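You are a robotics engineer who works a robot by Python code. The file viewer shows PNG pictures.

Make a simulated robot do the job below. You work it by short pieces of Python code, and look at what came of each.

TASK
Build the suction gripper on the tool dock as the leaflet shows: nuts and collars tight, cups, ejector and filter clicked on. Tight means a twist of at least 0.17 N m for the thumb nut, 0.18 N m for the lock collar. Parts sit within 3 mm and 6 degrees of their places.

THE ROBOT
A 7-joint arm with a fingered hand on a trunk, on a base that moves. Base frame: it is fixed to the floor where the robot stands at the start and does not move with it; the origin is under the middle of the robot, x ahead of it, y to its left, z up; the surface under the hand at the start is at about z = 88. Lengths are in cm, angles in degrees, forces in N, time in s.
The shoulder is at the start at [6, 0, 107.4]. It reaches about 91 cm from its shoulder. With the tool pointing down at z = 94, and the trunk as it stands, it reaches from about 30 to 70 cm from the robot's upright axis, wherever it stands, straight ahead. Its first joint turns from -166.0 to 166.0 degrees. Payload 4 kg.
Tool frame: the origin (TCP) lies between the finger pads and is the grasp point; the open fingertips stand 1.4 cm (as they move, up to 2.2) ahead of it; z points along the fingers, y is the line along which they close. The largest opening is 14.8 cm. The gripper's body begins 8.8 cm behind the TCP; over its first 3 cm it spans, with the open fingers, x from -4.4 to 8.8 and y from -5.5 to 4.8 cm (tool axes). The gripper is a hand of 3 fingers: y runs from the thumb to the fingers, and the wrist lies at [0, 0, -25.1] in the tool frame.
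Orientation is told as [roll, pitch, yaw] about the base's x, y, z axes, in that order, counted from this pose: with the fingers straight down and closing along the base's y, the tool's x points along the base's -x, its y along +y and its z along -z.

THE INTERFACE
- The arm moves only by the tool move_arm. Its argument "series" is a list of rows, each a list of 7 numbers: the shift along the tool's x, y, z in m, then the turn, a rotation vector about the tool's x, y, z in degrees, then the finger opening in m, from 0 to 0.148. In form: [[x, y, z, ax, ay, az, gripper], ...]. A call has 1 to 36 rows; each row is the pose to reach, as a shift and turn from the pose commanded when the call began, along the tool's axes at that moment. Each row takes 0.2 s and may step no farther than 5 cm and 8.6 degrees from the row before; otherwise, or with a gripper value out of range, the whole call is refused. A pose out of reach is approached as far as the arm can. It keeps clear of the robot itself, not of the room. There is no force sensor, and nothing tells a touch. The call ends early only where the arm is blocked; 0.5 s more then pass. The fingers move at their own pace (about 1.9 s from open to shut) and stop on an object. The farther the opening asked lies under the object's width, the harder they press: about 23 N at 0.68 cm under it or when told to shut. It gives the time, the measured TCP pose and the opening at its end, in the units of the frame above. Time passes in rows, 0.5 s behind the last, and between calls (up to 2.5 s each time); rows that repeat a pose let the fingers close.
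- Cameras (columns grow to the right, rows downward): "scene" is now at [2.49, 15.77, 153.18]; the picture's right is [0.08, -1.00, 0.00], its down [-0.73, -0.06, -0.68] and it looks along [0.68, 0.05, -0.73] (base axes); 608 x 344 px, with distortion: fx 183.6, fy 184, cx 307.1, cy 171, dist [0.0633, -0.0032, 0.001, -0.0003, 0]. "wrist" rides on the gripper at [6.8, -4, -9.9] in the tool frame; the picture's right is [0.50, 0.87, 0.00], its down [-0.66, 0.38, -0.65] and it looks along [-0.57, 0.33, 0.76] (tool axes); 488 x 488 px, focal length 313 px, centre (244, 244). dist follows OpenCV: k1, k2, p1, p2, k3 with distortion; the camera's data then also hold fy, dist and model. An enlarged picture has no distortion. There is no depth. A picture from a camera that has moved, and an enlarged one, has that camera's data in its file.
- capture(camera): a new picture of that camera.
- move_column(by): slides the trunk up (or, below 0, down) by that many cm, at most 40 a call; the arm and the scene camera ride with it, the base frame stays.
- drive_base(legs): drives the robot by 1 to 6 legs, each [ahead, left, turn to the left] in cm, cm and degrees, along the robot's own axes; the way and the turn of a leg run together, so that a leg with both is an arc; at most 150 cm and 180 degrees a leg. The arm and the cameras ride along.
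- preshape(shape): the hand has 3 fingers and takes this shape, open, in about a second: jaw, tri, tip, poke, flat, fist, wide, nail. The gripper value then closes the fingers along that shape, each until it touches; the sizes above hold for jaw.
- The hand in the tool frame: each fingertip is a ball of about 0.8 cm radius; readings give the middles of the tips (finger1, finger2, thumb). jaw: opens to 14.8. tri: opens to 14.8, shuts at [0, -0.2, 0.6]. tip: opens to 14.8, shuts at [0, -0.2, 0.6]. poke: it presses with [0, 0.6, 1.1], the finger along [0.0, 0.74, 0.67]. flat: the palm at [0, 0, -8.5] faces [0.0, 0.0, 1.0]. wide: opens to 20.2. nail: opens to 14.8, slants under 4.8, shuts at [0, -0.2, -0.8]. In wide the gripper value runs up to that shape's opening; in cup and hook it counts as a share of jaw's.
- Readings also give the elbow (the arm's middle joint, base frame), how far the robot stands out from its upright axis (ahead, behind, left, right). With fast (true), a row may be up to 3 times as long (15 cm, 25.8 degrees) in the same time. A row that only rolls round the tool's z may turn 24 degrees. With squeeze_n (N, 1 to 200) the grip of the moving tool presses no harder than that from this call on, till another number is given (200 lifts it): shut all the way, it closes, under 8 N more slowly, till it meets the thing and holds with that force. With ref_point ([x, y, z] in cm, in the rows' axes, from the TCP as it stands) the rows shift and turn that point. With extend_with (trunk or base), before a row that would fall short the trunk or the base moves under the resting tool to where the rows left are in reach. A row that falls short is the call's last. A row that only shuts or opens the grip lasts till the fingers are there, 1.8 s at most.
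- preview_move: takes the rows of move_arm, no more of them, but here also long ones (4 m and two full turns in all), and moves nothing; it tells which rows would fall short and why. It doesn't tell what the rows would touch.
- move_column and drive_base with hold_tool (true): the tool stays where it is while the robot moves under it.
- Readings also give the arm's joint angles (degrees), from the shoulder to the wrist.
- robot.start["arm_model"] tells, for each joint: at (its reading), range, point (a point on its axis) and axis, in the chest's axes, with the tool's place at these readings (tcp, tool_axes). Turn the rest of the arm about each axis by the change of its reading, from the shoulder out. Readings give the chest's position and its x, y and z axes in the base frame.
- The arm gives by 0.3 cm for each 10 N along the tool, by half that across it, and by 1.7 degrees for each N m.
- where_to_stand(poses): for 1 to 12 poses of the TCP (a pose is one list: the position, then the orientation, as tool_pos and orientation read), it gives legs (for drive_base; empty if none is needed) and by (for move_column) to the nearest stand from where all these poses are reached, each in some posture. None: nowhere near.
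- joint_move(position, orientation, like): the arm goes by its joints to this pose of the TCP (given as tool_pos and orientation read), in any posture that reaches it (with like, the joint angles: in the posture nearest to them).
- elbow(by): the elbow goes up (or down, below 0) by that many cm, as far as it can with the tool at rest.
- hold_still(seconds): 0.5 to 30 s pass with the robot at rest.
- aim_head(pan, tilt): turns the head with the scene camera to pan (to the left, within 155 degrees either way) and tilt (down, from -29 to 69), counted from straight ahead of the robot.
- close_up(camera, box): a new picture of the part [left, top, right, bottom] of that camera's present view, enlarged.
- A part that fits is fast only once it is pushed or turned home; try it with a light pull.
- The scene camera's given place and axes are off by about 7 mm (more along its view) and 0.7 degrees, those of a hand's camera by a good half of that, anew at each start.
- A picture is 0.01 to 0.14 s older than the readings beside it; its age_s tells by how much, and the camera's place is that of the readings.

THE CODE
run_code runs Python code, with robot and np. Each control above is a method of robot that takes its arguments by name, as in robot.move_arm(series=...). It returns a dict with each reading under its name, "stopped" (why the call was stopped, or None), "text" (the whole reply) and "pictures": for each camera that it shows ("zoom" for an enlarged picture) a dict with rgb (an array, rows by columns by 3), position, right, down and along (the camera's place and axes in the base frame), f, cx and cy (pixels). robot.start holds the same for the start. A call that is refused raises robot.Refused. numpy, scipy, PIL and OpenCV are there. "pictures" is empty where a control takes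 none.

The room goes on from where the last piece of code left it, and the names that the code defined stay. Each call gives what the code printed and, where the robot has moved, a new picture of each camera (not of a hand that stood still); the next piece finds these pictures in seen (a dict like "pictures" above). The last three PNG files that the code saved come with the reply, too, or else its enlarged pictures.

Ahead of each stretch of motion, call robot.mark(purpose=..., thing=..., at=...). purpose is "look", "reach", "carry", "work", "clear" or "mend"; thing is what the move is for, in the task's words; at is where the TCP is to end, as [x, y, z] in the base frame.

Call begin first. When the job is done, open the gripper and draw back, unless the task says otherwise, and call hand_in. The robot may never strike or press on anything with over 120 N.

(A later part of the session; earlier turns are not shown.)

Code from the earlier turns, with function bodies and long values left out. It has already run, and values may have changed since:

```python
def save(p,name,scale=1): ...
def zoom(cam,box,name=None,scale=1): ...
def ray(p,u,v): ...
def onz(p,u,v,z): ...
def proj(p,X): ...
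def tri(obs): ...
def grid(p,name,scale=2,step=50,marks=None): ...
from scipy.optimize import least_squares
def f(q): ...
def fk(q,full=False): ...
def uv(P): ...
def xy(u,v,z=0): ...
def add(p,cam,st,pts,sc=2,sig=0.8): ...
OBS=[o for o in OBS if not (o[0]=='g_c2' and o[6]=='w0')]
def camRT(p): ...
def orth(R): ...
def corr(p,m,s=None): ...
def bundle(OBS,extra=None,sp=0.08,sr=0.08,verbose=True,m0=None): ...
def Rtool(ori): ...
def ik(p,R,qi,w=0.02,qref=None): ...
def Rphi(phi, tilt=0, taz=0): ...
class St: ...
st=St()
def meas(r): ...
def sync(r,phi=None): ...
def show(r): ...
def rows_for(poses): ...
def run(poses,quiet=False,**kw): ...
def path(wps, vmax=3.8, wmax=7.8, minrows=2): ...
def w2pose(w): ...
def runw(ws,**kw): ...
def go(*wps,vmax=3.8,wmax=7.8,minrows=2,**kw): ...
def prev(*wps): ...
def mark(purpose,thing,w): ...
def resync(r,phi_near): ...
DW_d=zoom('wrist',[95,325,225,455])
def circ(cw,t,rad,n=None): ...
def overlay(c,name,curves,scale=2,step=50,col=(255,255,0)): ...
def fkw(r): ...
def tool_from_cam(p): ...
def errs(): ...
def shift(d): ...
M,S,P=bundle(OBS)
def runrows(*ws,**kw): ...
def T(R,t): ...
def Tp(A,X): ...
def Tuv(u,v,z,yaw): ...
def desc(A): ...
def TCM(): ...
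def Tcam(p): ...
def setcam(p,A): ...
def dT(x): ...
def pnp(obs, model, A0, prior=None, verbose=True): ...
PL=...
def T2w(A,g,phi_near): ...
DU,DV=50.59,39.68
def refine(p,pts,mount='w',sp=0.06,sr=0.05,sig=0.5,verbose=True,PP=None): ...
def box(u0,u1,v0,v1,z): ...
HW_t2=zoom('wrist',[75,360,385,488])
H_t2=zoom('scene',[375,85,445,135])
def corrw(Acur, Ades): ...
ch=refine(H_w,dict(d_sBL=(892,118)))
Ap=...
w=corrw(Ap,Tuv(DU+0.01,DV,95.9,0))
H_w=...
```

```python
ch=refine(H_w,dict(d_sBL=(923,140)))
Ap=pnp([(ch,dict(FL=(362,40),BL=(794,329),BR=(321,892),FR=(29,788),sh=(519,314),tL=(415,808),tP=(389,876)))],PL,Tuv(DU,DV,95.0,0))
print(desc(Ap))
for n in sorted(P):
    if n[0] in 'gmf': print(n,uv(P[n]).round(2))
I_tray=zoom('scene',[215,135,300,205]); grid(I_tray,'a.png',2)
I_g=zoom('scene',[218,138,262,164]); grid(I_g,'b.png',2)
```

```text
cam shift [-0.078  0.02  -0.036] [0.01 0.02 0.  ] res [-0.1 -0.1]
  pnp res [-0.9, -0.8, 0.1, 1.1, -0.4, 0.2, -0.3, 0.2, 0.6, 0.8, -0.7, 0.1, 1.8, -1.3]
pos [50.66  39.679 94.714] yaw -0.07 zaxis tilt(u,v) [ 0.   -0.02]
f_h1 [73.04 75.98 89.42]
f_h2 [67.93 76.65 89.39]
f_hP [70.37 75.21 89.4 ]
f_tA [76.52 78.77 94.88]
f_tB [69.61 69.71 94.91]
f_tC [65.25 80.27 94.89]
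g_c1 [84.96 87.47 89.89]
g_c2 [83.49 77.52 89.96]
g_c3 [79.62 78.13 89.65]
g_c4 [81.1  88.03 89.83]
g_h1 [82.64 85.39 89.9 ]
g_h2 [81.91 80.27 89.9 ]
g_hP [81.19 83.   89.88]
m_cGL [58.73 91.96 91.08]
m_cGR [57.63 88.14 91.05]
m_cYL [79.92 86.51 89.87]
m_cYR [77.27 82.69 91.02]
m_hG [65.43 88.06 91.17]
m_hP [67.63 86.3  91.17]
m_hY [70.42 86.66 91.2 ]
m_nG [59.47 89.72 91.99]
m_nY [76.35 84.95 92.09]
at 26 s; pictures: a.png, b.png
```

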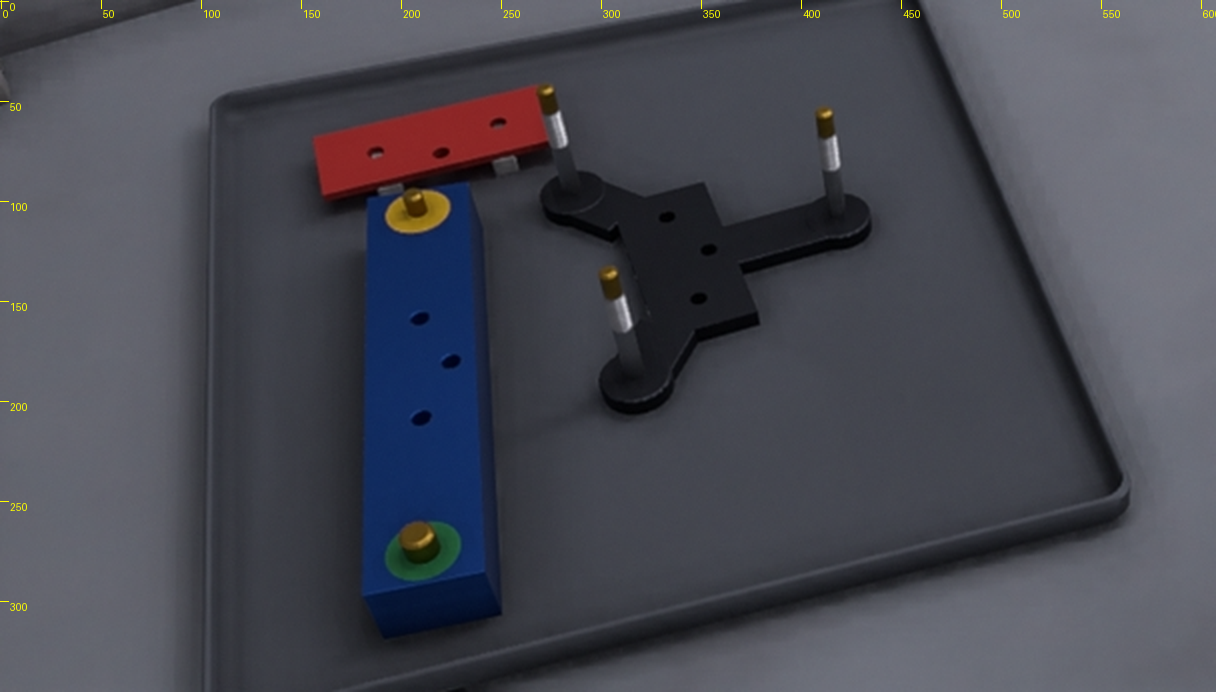

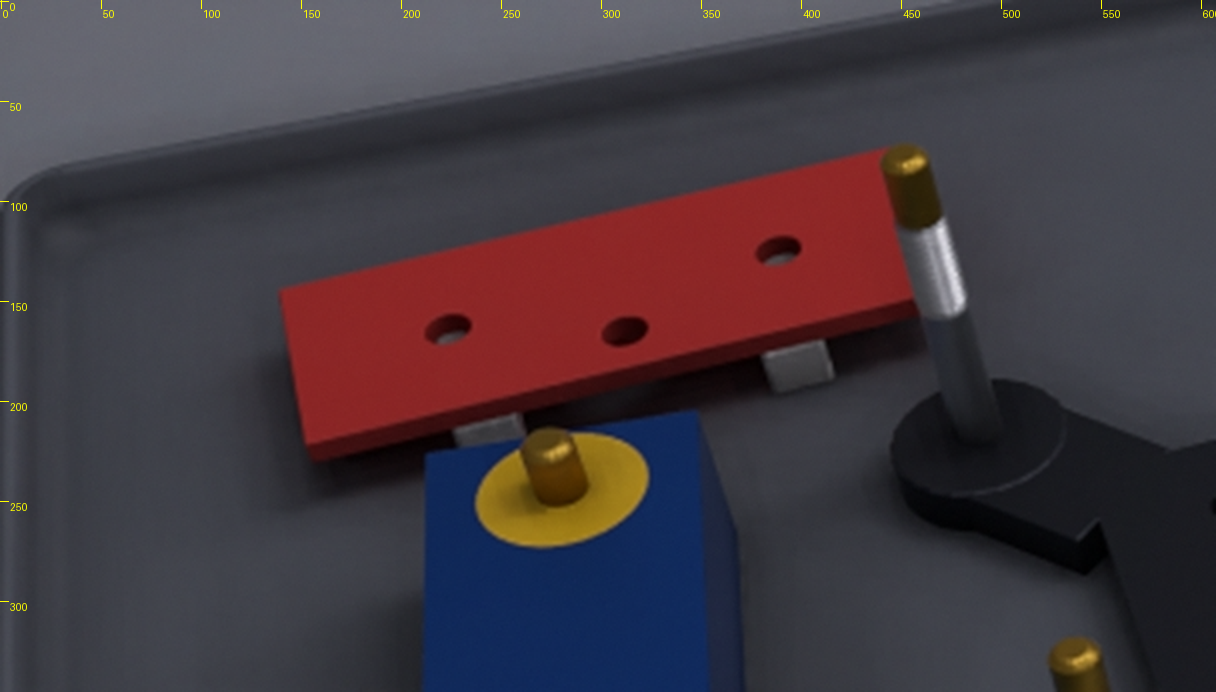

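```python
w=st.w.copy()
mark('clear','adapter plate',(w[0],w[1],w[2]+3))
w[4]=8.5; r=runw([w,w])
r=robot.move_column(by=3.0); shift([0,0,3.0]); st.r=r; show(r); e=errs()
H_w=zoom('wrist',[100,25,420,345]); grid(H_w,'a.png',2)
for t in [(83.3,82.7,93.2,-98.1,7.0),(83.3,82.7,90.25,-98.1,7.0)]:
    prev((53,42,103,-90,8),(72,70,102,-96,7),t)
```

```text
t 27.7 tcp [52.1  40.11 94.67] cmd [51.99 40.35 94.62] err [ 0.11 -0.24  0.05] [-0.17 -0.1   0.21] open 8.54 tips [[4.39, 2.58, 0.57], [-4.38, 2.55, 0.57], [-0.03, -5.16, 0.56]] 
  q [30.3, 25.5, -27.2, 80.7, 10.3, 76.3, -58.1] elbow [ 34.  68. 124.] chest [14.63 77.95 94.79] stopped None
t 28.9 tcp [52.08 40.07 97.57] cmd [51.99 40.35 97.62] err [ 0.09 -0.28 -0.05] [-0.17 -0.1   0.21] open 8.54 tips [[4.39, 2.58, 0.57], [-4.38, 2.55, 0.57], [-0.03, -5.16, 0.56]] 
  q [28.9, 25.9, -29.4, 80.6, 11.4, 76.6, -58.8] elbow [ 35.  67. 127.] chest [14.77 77.81 97.61] stopped the arm was blocked; the commanded pose is now the measured one
   tool [ 0.09 -0.28 -0.05 -0.15 -0.13  0.21]
   cam [ 0.17 -0.27  0.08 -0.18 -0.15  0.19]
   fk [ 0.19 -0.27 -0.09 -0.07 -0.11  0.06]
17 every row is in reach
fingertips at the last pose, as now bent (base frame): [[100.2, 70.0, 92.6], [97.6, 61.8, 92.6], [91.6, 68.3, 92.6]]
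18 every row is in reach
fingertips at the last pose, as now bent (base frame): [[100.3, 70.0, 89.6], [97.6, 61.7, 89.6], [91.6, 68.3, 89.6]]
at 29 s; pictures: scene, wrist, a.png
```

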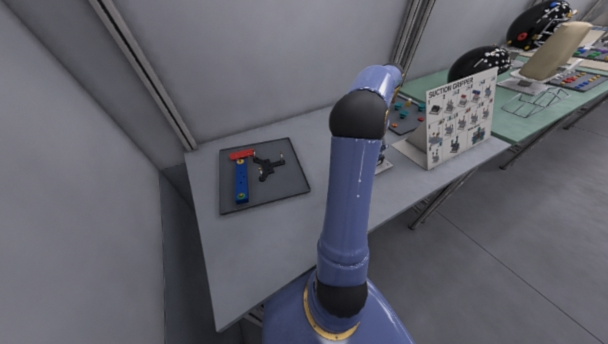

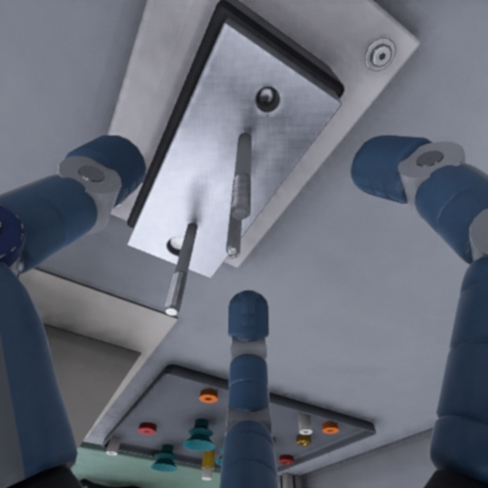

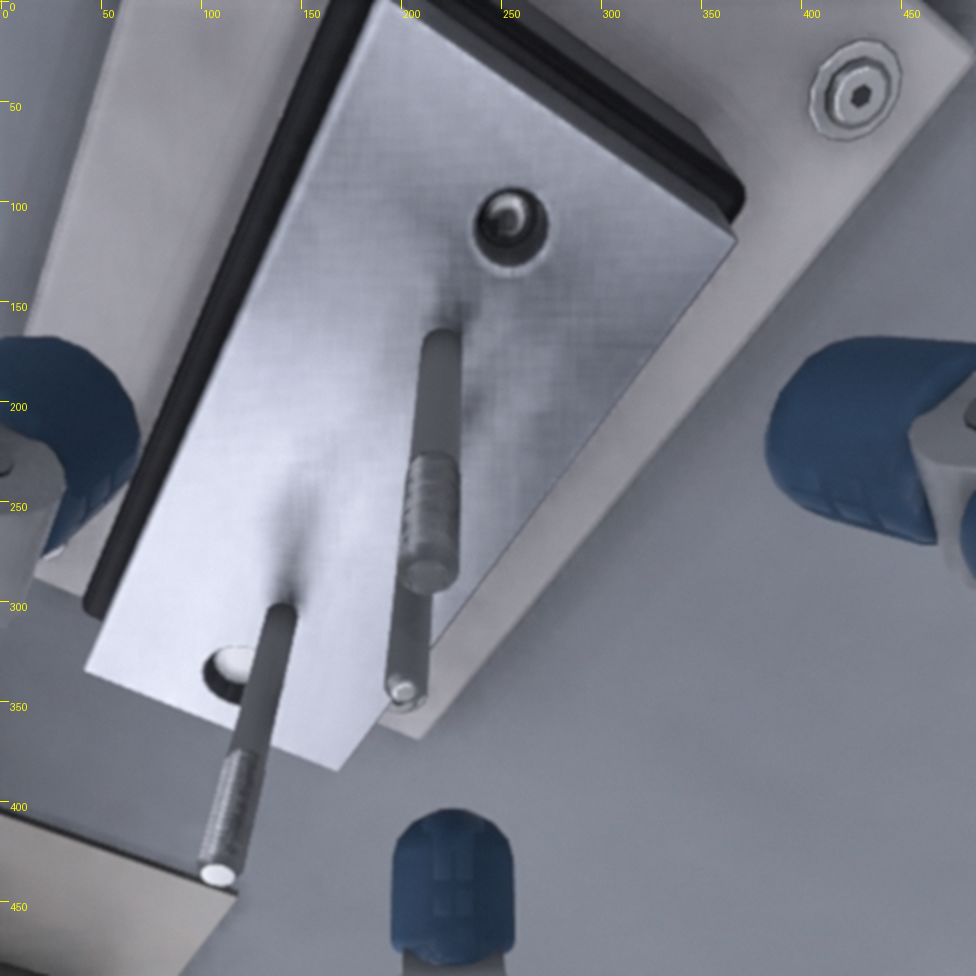

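```python
print(r['text'])
Zq=zoom('scene',[250,230,420,344]); grid(Zq,'a.png',2)
for lg in st.log[-3:]: print(lg[2]['text'])
```

```text
time: 28.9
tool_pos: [58.27, 30.37, 97.57]
orientation: [-1.0, -0.9, -99.7]
opening: 8.54
shape: jaw
fingertips: [[4.39, 2.58, 0.57], [-4.38, 2.55, 0.57], [-0.03, -5.16, 0.56]]
joint angles: [28.9, 25.9, -29.4, 80.6, 11.4, 76.6, -58.8]
elbow: [46.24, 60.23, 126.63]
trunk travel left (down, up): [-41.2, 17.8]
robot x, y, heading: [28.07, 74.01, -10.3]
stands out: [43.2, 32.5, 30.6, 44.8]
chest position: [28.12, 74.04, 97.61]
chest axes: [[0.9841, -0.1775, 0.0], [0.1775, 0.9841, 0.0001], [0.0, -0.0001, 1.0]]
head pan, tilt: [-30.0, 46.9]
stopped: the arm was blocked; the commanded pose is now the measured one
time: 24.3
tool_pos: [58.34, 30.32, 96.01]
orientation: [-1.0, -0.9, -99.7]
opening: 5.93
shape: jaw
fingertips: [[2.16, 1.45, 0.21], [-2.2, 1.46, 0.44], [-0.03, -4.38, 0.53]]
joint angles: [30.4, 25.3, -27.3, 78.7, 10.2, 78.6, -57.9]
elbow: [46.04, 60.41, 124.02]
joints allow a turn about the tool's z of: [260.0, -120.0]
trunk travel left (down, up): [-38.3, 20.7]
robot x, y, heading: [28.06, 74.02, -10.3]
stands out: [43.3, 32.5, 30.6, 43.8]
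chest position: [28.02, 74.19, 94.8]
chest axes: [[0.9841, -0.1776, -0.0001], [0.1776, 0.9841, 0.0002], [0.0, -0.0002, 1.0]]
head pan, tilt: [-30.0, 46.9]
time: 25.9
tool_pos: [58.29, 30.32, 94.86]
orientation: [-1.0, -0.9, -99.7]
opening: 5.94
shape: jaw
fingertips: [[2.16, 1.45, 0.21], [-2.2, 1.46, 0.44], [-0.03, -4.38, 0.53]]
joint angles: [30.3, 25.5, -27.2, 80.5, 10.3, 76.6, -58.1]
elbow: [45.77, 60.79, 123.7]
joints allow a turn about the tool's z of: [260.0, -120.0]
trunk travel left (down, up): [-38.3, 20.7]
robot x, y, heading: [28.06, 74.02, -10.3]
stands out: [43.2, 32.5, 30.6, 43.8]
chest position: [28.0, 74.2, 94.8]
chest axes: [[0.9841, -0.1776, 0.0002], [0.1776, 0.9841, 0.0], [-0.0002, 0.0, 1.0]]
head pan, tilt: [-30.0, 46.9]
time: 27.7
tool_pos: [58.3, 30.4, 94.67]
orientation: [-1.0, -0.9, -99.7]
opening: 8.54
shape: jaw
fingertips: [[4.39, 2.58, 0.57], [-4.38, 2.55, 0.57], [-0.03, -5.16, 0.56]]
joint angles: [30.3, 25.5, -27.2, 80.7, 10.3, 76.3, -58.1]
elbow: [45.77, 60.79, 123.7]
joints allow a turn about the tool's z of: [260.0, -120.0]
trunk travel left (down, up): [-38.3, 20.7]
robot x, y, heading: [28.07, 74.01, -10.3]
stands out: [43.2, 32.5, 30.6, 44.8]
chest position: [28.01, 74.2, 94.79]
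chest axes: [[0.9841, -0.1775, 0.0], [0.1775, 0.9841, 0.0001], [-0.0001, -0.0001, 1.0]]
head pan, tilt: [-30.0, 46.9]
at 29 s; pictures: a.png
```

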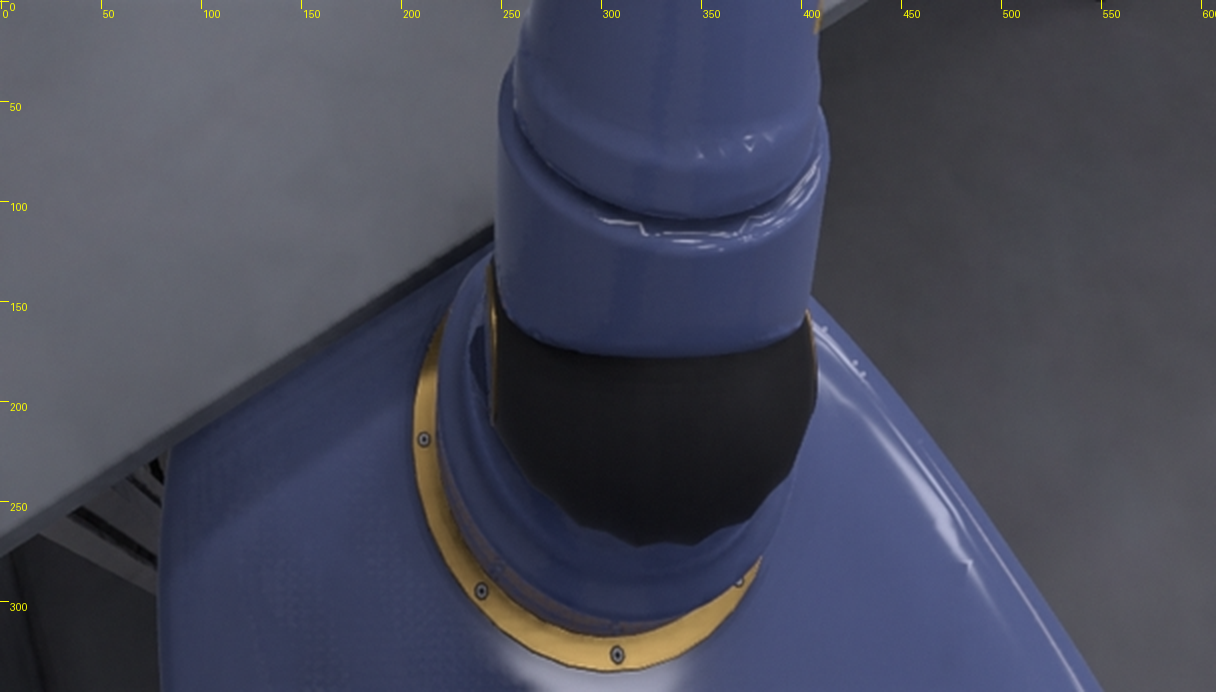

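```python
mark('mend','trunk clear of the table',(52.1,40.1,96.9))
r=robot.move_column(by=-0.7); shift([0.12,-0.2,-0.75]); st.r=r; show(r); e=errs()
J_w=zoom('wrist',[100,15,420,335]); grid(J_w,'a.png',2)
J_t2=zoom('wrist',[75,340,385,488]); grid(J_t2,'b.png',2.5)
```

```text
t 29.7 tcp [52.06 40.11 96.85] cmd [52.11 40.15 96.87] err [-0.05 -0.04 -0.02] [-0.17 -0.1   0.21] open 8.54 tips [[4.39, 2.58, 0.57], [-4.38, 2.55, 0.57], [-0.03, -5.16, 0.56]] 
  q [28.9, 26.0, -29.3, 80.8, 11.4, 76.3, -58.9] elbow [ 35.  67. 126.] chest [14.68 77.84 97.17] stopped None
   tool [-0.05 -0.04 -0.02 -0.15 -0.13  0.21]
   cam [-0.03 -0.03 -0.05 -0.18 -0.03  0.05]
   fk [ 0.03 -0.04  0.02 -0.07 -0.1   0.21]
at 30 s; pictures: scene, wrist, a.png, b.png
```

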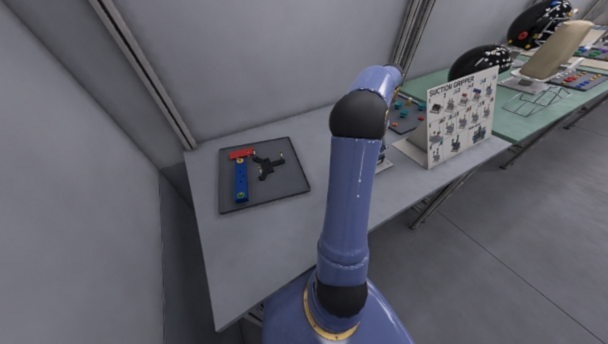

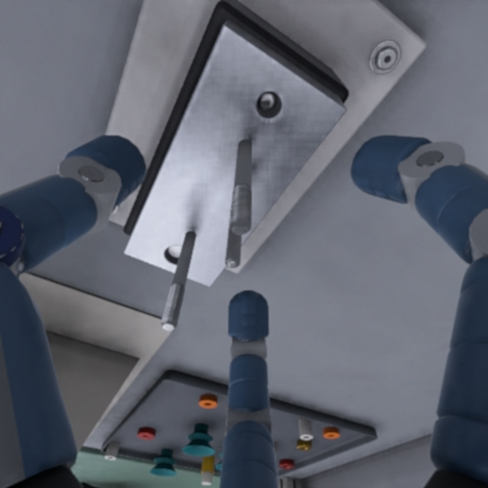

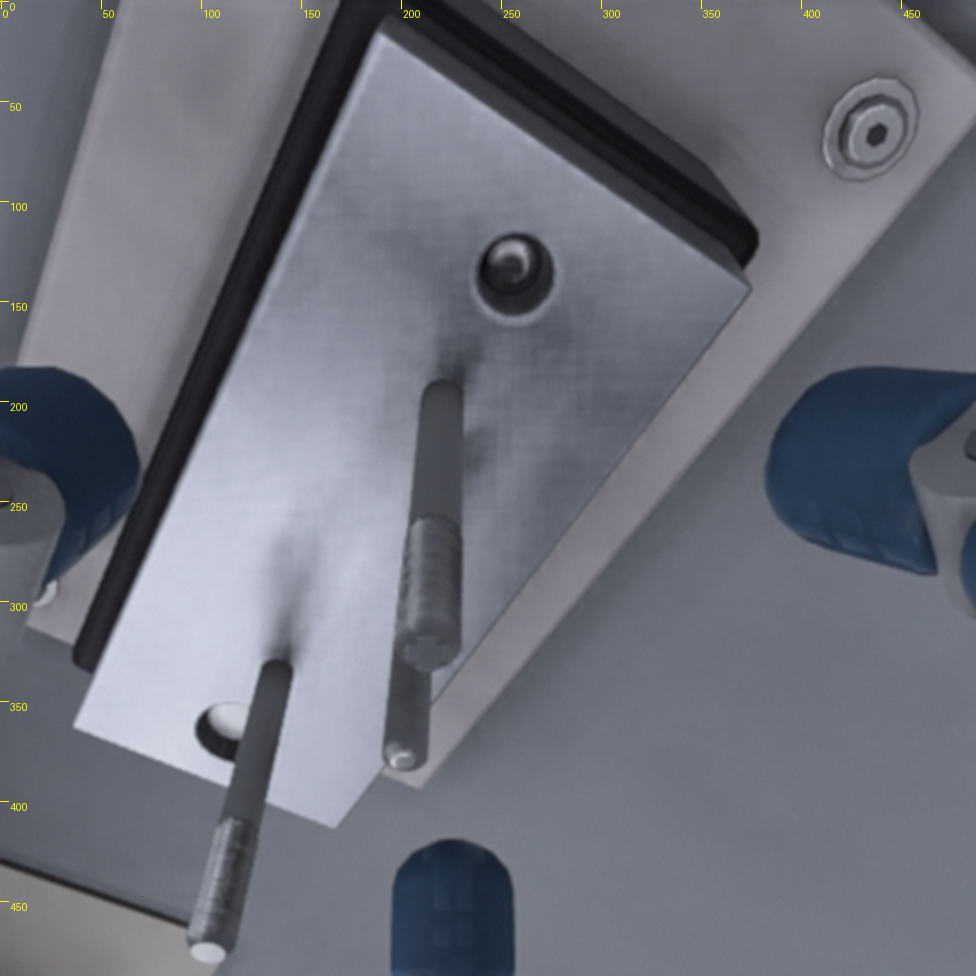

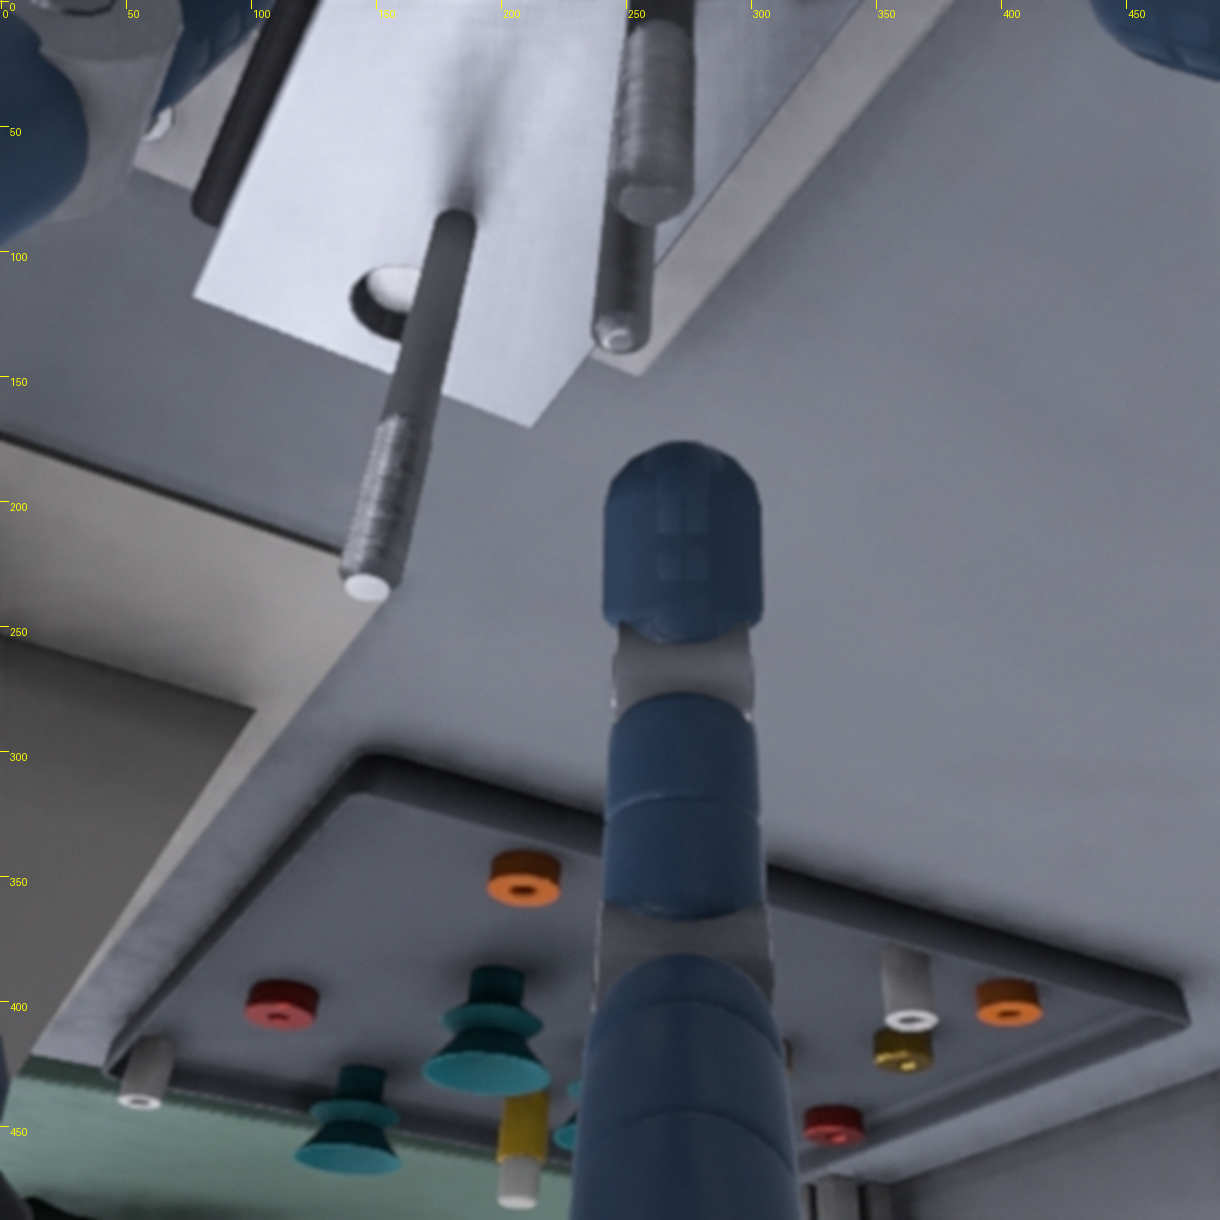

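```python
cj=refine(J_w,dict(d_sBL=(877,134)))
APL=pnp([(cj,dict(FL=(381,31),BL=(751,288),BR=(335,828),FR=(73,725),sh=(515,274),tL=(427,652),tP=(401,759),tR=(208,952)))],PL,Tuv(DU,DV,94.7,0))
print(desc(APL))
for n in PL: P['a_'+n]=Tp(APL,PL[n])
tgt=(83.1,82.7,92.6,-98.1,7.0,2.5,0)
wps=[(52.3,40.6,101.0,-90,8.0),(57,47,103,-91,7.0),(74,71,101,-96,7.0,4,0),(82.0,81.8,97.3,-98.1,7.0,9,0),tgt]
ws=path(wps); print(len(ws))
print(robot.preview_move(series=[[float(x) for x in w] for w in rows_for([w2pose(w) for w in ws])])['text'])
sh=uv(st.r['chest position'])+[6,0,0]
for w in ws:
    p,R,g=w2pose(w); print(w.round(1),np.linalg.norm(uv(p-25.1*R[:,2])-sh).round(1))
```

```text
cam shift [0.007 0.058 0.004] [ 0.01 -0.    0.  ] res [ 0.1 -0.1]
  pnp res [-0.9, -0.2, 0.7, 0.4, -0.1, -0.0, -0.6, 0.1, 0.0, 0.7, -0.4, 0.0, 2.0, -0.4, -0.5, -0.6]
pos [50.665 39.694 94.704] yaw -0.13 zaxis tilt(u,v) [ 0.19 -0.06]
18
every row is in reach
fingertips at the last pose, as now bent (base frame): [[100.0, 70.3, 92.2], [97.3, 62.0, 92.1], [91.3, 68.6, 91.8]]
[ 52.2  40.2  99.  -89.9   8.3  -0.5  -0.3] 56.0
[ 53.   41.7 101.9 -90.2   7.7   0.    0. ] 56.9
[ 55.1  44.4 102.7 -90.6   7.2   0.    0. ] 56.9
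[ 57.2  47.3 103.  -91.1   7.    0.    0. ] 56.8
[ 5.93e+01  5.02e+01  1.03e+02 -9.16e+01  7.00e+00  1.00e-01  0.00e+00] 56.6
[ 61.4  53.2 102.8 -92.2   7.    0.4   0. ] 56.6
[ 63.5  56.1 102.7 -92.8   7.    0.7   0. ] 56.7
[ 65.5  59.1 102.4 -93.4   7.    1.2   0. ] 56.9
[ 67.6  62.  102.1 -94.1   7.    1.8   0. ] 57.3
[ 69.7  64.9 101.8 -94.7   7.    2.5   0. ] 57.8
[ 71.7  67.8 101.4 -95.3   7.    3.2   0. ] 58.5
[ 73.8  70.7 101.  -95.9   7.    3.9   0. ] 59.4
[ 75.9  73.6 100.6 -96.5   7.    5.    0. ] 60.3
[ 77.9  76.5 100.  -97.2   7.    6.4   0. ] 61.1
[ 80.   79.4  99.  -97.7   7.    8.    0. ] 61.9
[ 82.   81.8  97.4 -98.1   7.    9.    0. ] 62.7
[ 82.9  82.6  94.  -98.1   7.    4.7   0. ] 64.2
[ 83.1  82.7  92.6 -98.1   7.    2.5   0. ] 64.8
at 30 s; pictures: scene, wrist
```

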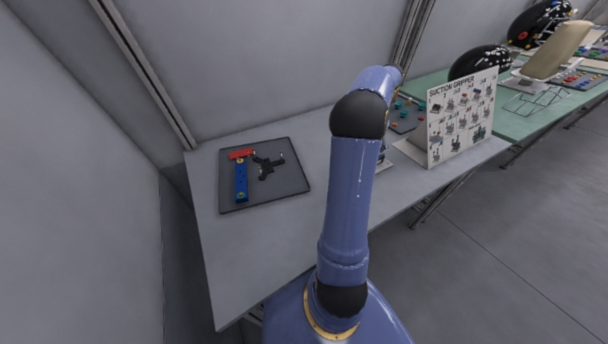

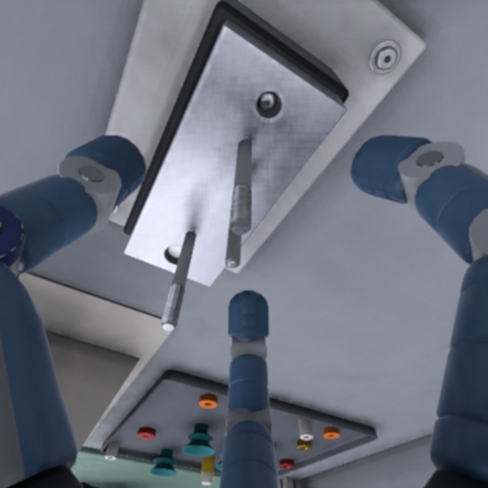

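```python
mark('reach','gasket',(83.3,82.7,90.3))
wps=[(52.3,40.4,101.3,-90,8.0),(57,47,103,-91,7.0),(74,71,101,-96,7.0,3,0),(82.2,82.0,97.3,-98.1,7.0,7,0),tgt]
r=go(*wps); e=errs()
K_w=zoom('wrist',[95,25,415,345]); grid(K_w,'a.png',2)
```

```text
t 33.8 tcp [83.23 82.67 92.51] cmd [83.1 82.7 92.6] err [ 0.13 -0.03 -0.09] [-0.18 -0.39  0.04] open 7.03 tips [[3.67, 2.04, 0.65], [-3.75, 2.24, 0.54], [-0.04, -4.31, 0.62]] 
  q [-9.9, 53.7, -15.5, 37.8, 12.3, 86.8, 8.4] elbow [ 50.  82. 114.] chest [14.69 77.84 97.18] stopped None
   tool [ 0.13 -0.03 -0.09 -0.11 -0.41  0.04]
   cam [ 0.1  -0.02 -0.08 -0.12 -0.21  0.12]
   fk [ 0.1  -0.01 -0.05 -0.12 -0.23 -0.  ]
at 34 s; pictures: scene, wrist, a.png
```

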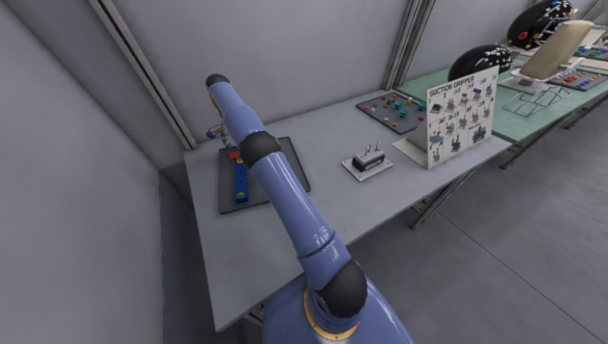

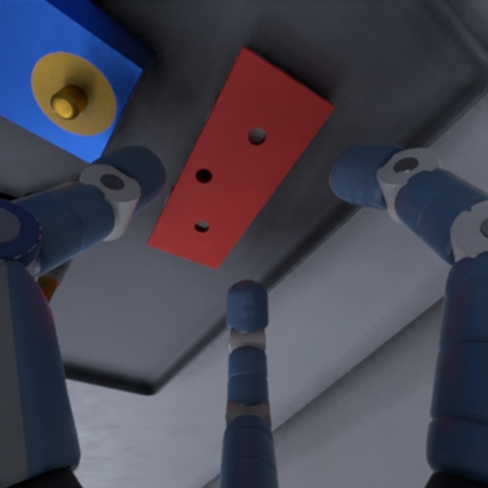

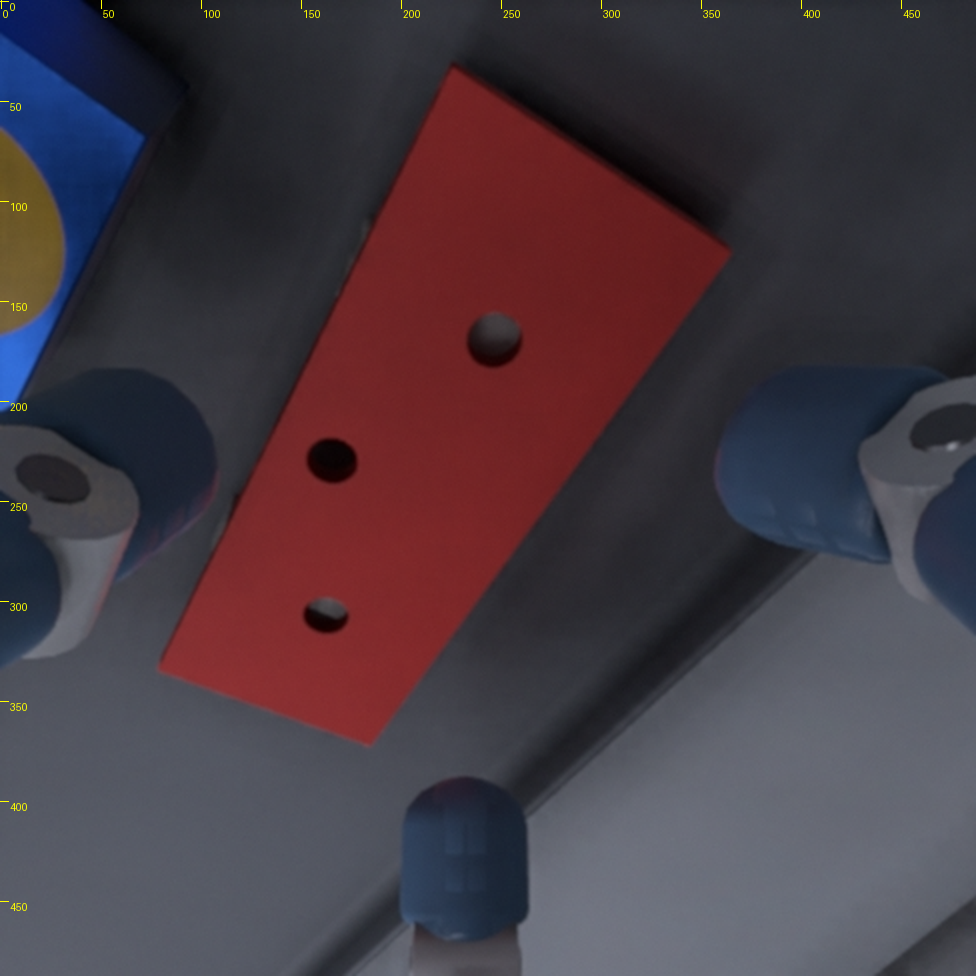

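```python
OBS=[o for o in OBS if not (o[0]=='g_c3' and o[6]=='w0') and not (o[0]=='m_cYL' and o[6]=='s2' and False)]
add(K_w,'w','w7',dict(g_c4=(451,67),g_c1=(733,252),g_c2=(371,746),g_c3=(159,667),g_h1=(494,339),g_hP=(332,460),g_h2=(326,614),m_cYL=(145,138)))
M,S,P2=bundle(OBS); P.update(P2); print(S['w7'].round(2))
for n in sorted(P):
    if n[0] in 'gm' or n in('d_sp','d_bp','d_sBL'): print(n,uv(P[n]).round(2))
L_t2=zoom('scene',[352,85,442,140]); grid(L_t2,'a.png',2)
L_lf=zoom('scene',[375,60,515,180]); grid(L_lf,'b.png',2.5)
L_d=zoom('scene',[335,138,405,184]); grid(L_d,'c.png',2)
```

```text
rms 0.37 []
{'s': [-0.22, 0.25, -0.63, 0.06, 0.21, -0.15], 'w': [-0.03, 0.04, 0.53, 0.07, -0.4, -0.01]}
[ 0.    0.06  0.02 -0.   -0.   -0.  ]
d_bp [50.58 35.39 94.34]
d_sBL [55.18 47.23 89.76]
d_sp [50.57 43.95 94.3 ]
g_c1 [84.98 87.42 89.87]
g_c2 [83.58 77.55 89.84]
g_c3 [79.64 78.06 89.7 ]
g_c4 [81.02 87.97 89.86]
g_h1 [82.66 85.36 89.87]
g_h2 [81.93 80.24 89.87]
g_hP [81.2  82.94 89.87]
m_cGL [58.75 91.93 91.06]
m_cGR [57.64 88.12 91.03]
m_cYL [78.28 86.48 91.19]
m_cYR [77.16 82.66 91.1 ]
m_hG [65.44 88.03 91.15]
m_hP [67.64 86.27 91.14]
m_hY [70.43 86.62 91.18]
m_nG [59.49 89.69 91.97]
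m_nY [76.36 84.91 92.07]
at 34 s; pictures: a.png, b.png, c.png
```

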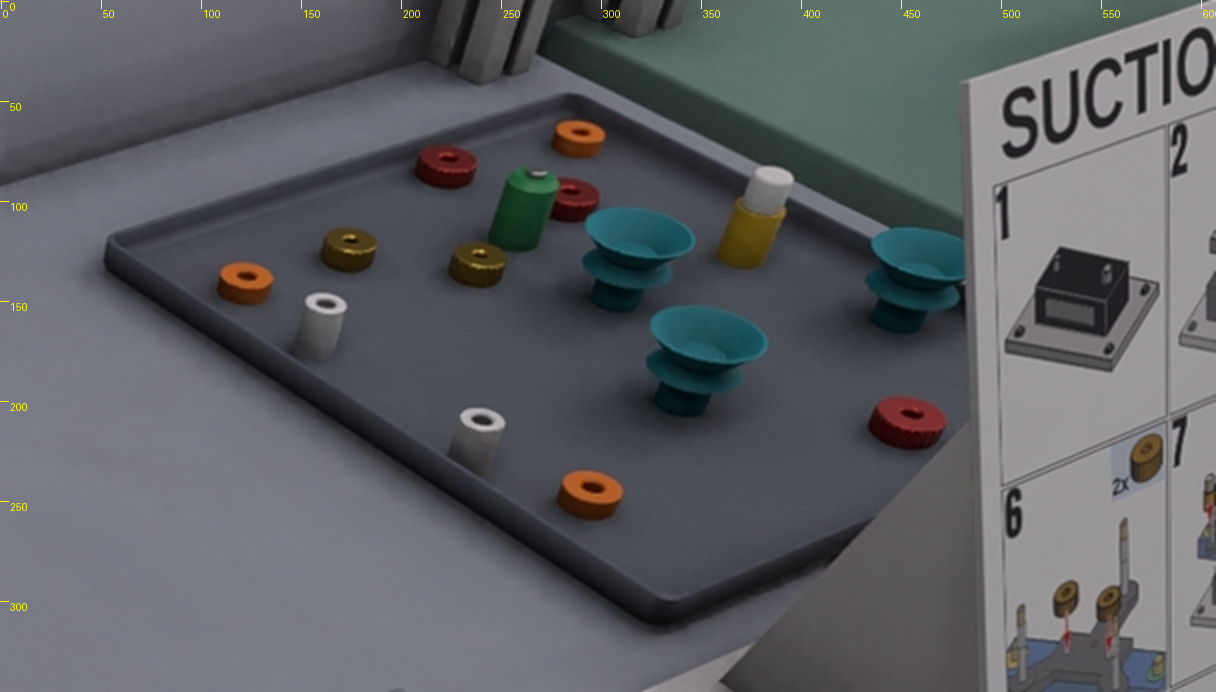

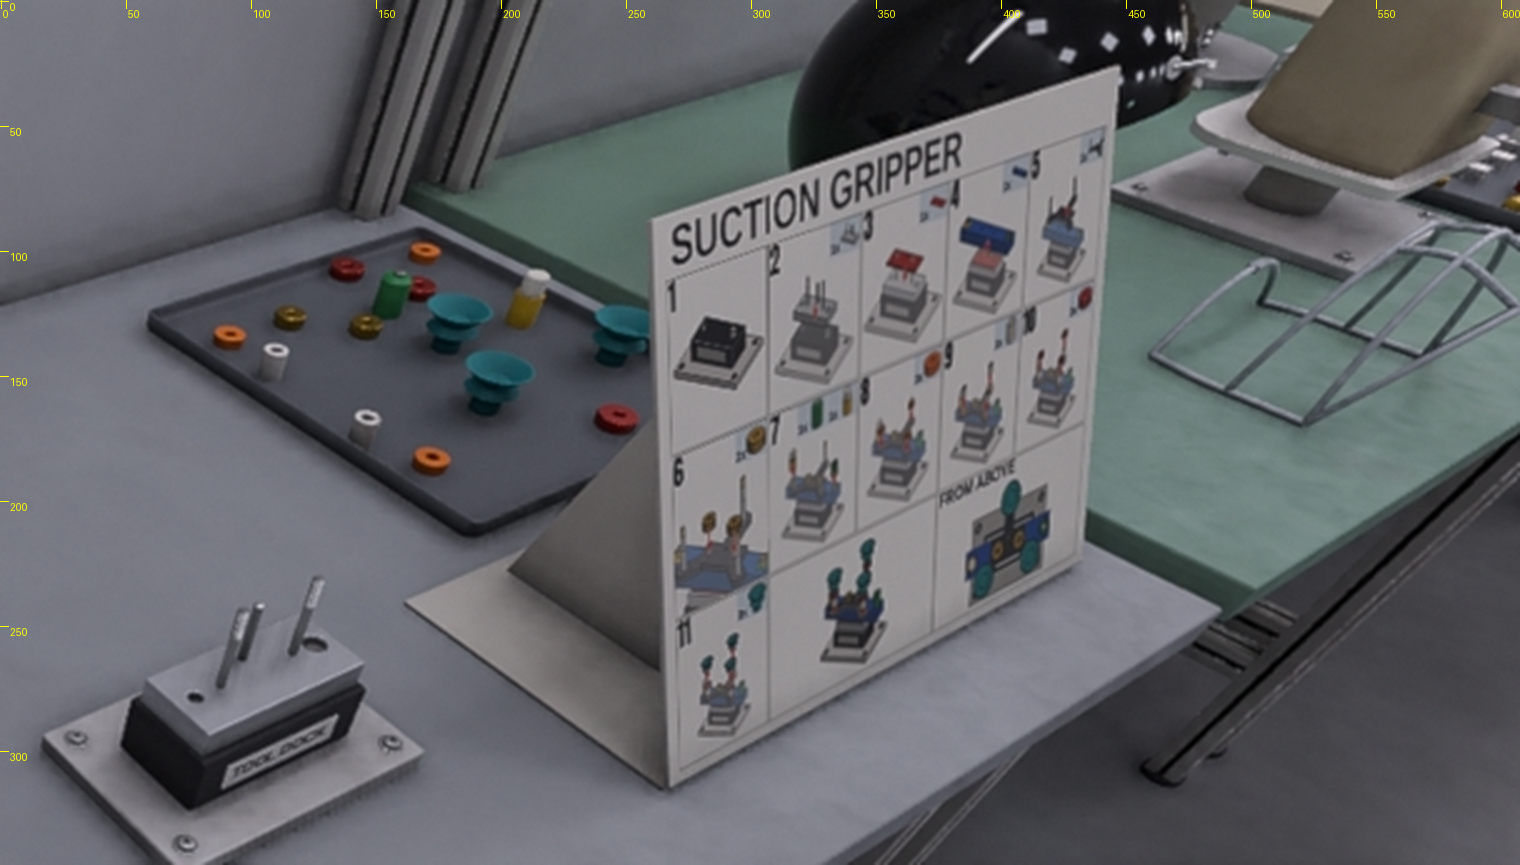

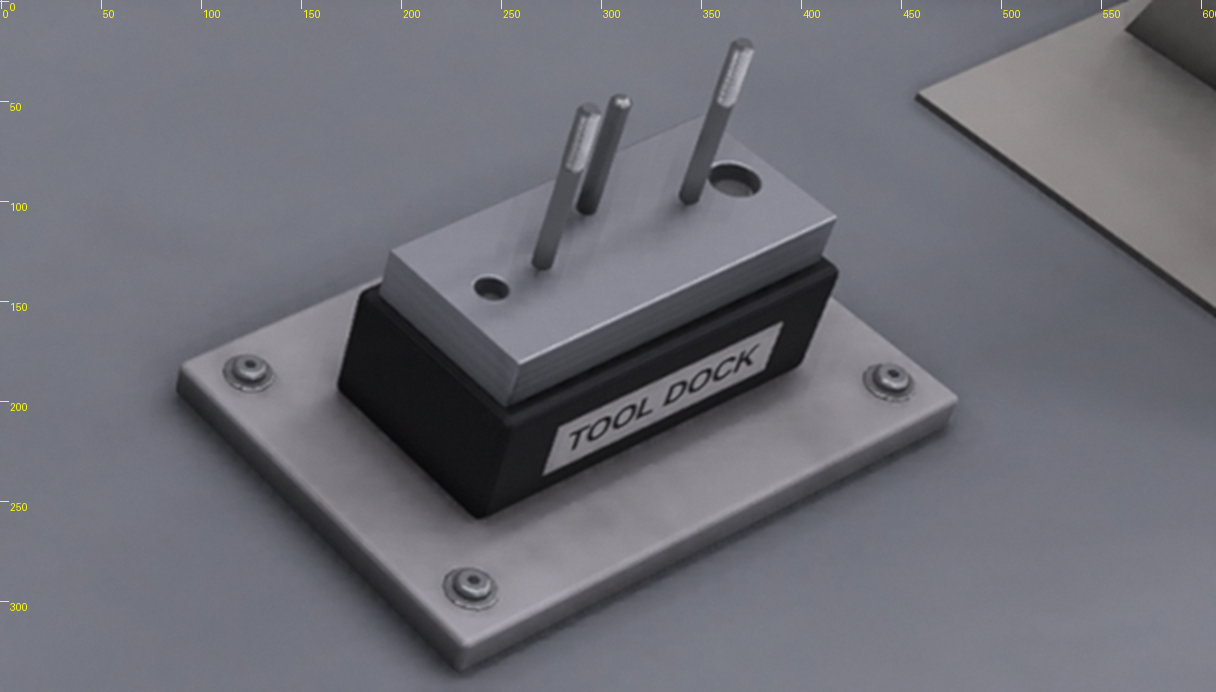

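```python
u,v,ph=83.24,82.62,-98.1
r=runrows((u,v,91.9,ph,7,2.0,0),(u,v,91.0,ph,7,1.2,0),(u,v,90.45,ph,7,0.6,0),(u,v,90.25,ph,7,0.3,0),(u,v,90.25,ph,7,0.3,0),(u,v,90.25,ph,4.2,0.3,0),(u,v,90.25,ph,4.2,0.3,0),(u,v,90.25,ph,4.2,0.3,0),squeeze_n=8); e=errs()
K_w2=zoom('wrist',[95,25,415,345]); grid(K_w2,'a.png',2)
```

```text
t 36.3 tcp [83.09 82.66 90.23] cmd [83.24 82.62 90.25] err [-0.15  0.04 -0.02] [-0.13 -0.28  0.25] open 5.09 tips [[2.45, 1.56, 0.45], [-2.42, 1.57, 0.42], [0.02, -3.4, 0.6]] 
  q [-9.3, 56.8, -15.1, 35.7, 12.5, 87.9, 8.4] elbow [ 50.  82. 113.] chest [14.7  77.84 97.18] stopped None
   tool [-0.15  0.04 -0.02 -0.08 -0.29  0.25]
   cam [-0.06 -0.04  0.02 -0.12 -0.26  0.12]
   fk [-0.01 -0.    0.06 -0.1  -0.27  0.08]
at 36 s; pictures: scene, wrist, a.png
```

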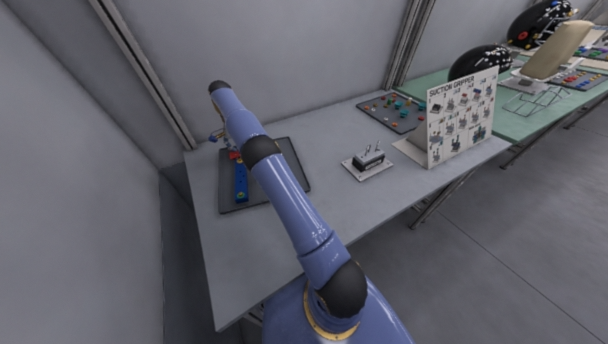

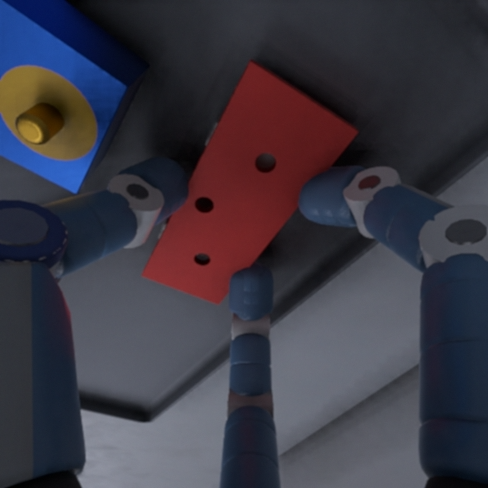

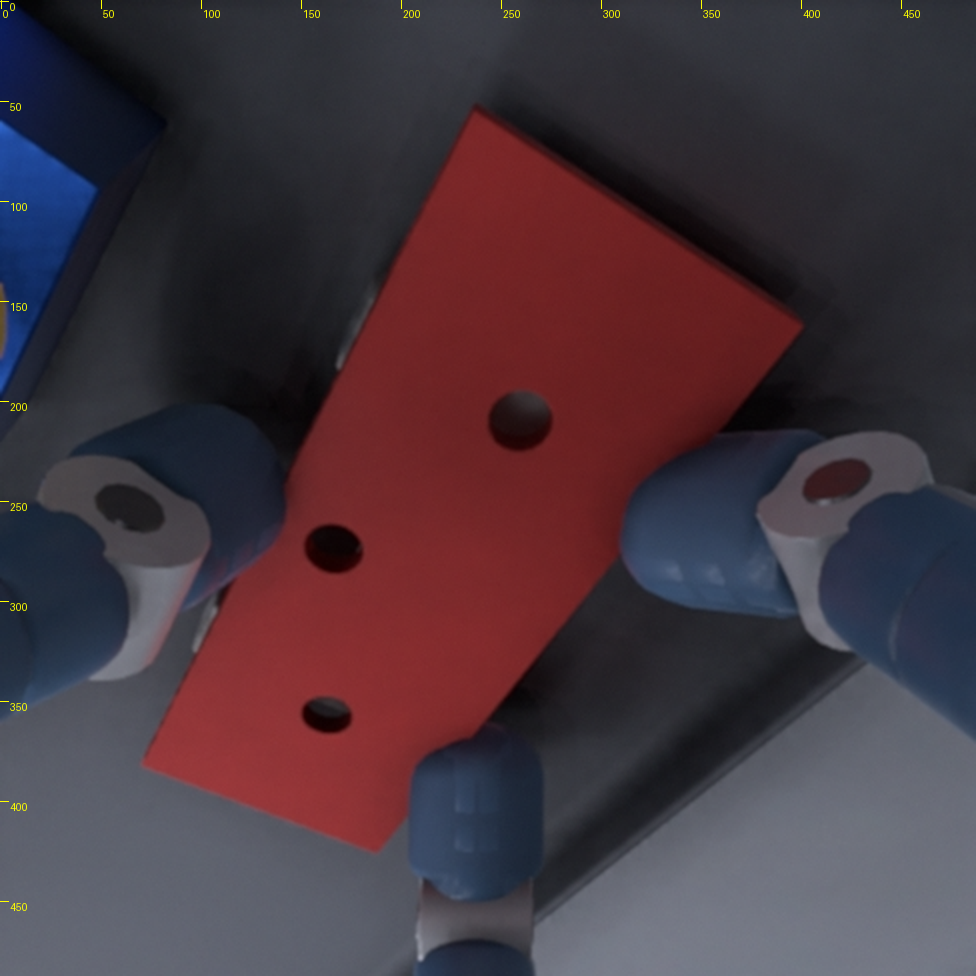

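```python
mark('carry','gasket',(49.6,39.7,95.6))
r=runrows((u,v,90.6,ph,4.2,0.5,0),(u,v,91.3,ph,4.2,1.2,0),(u,v,92.1,ph,4.2,2.0,0),(u,v,92.6,ph,4.2,2.5,0)); e=errs()
K_w3=zoom('wrist',[95,25,415,345]); grid(K_w3,'a.png',2)
```

```text
t 37.5 tcp [83.34 82.64 92.56] cmd [83.24 82.62 92.6 ] err [ 0.1   0.02 -0.04] [-0.09  0.21  0.14] open 5.04 tips [[2.34, 1.54, 0.42], [-2.27, 1.58, 0.39], [0.02, -3.4, 0.6]] 
  q [-9.4, 54.7, -15.2, 35.4, 12.2, 88.5, 8.5] elbow [ 50.  82. 113.] chest [14.68 77.85 97.18] stopped None
   tool [ 0.1   0.02 -0.04 -0.13  0.19  0.14]
   cam [-0.07  0.01  0.15 -0.15  0.23  0.09]
   fk [ 0.02 -0.02  0.17 -0.15  0.15  0.08]
at 38 s; pictures: scene, wrist, a.png
```

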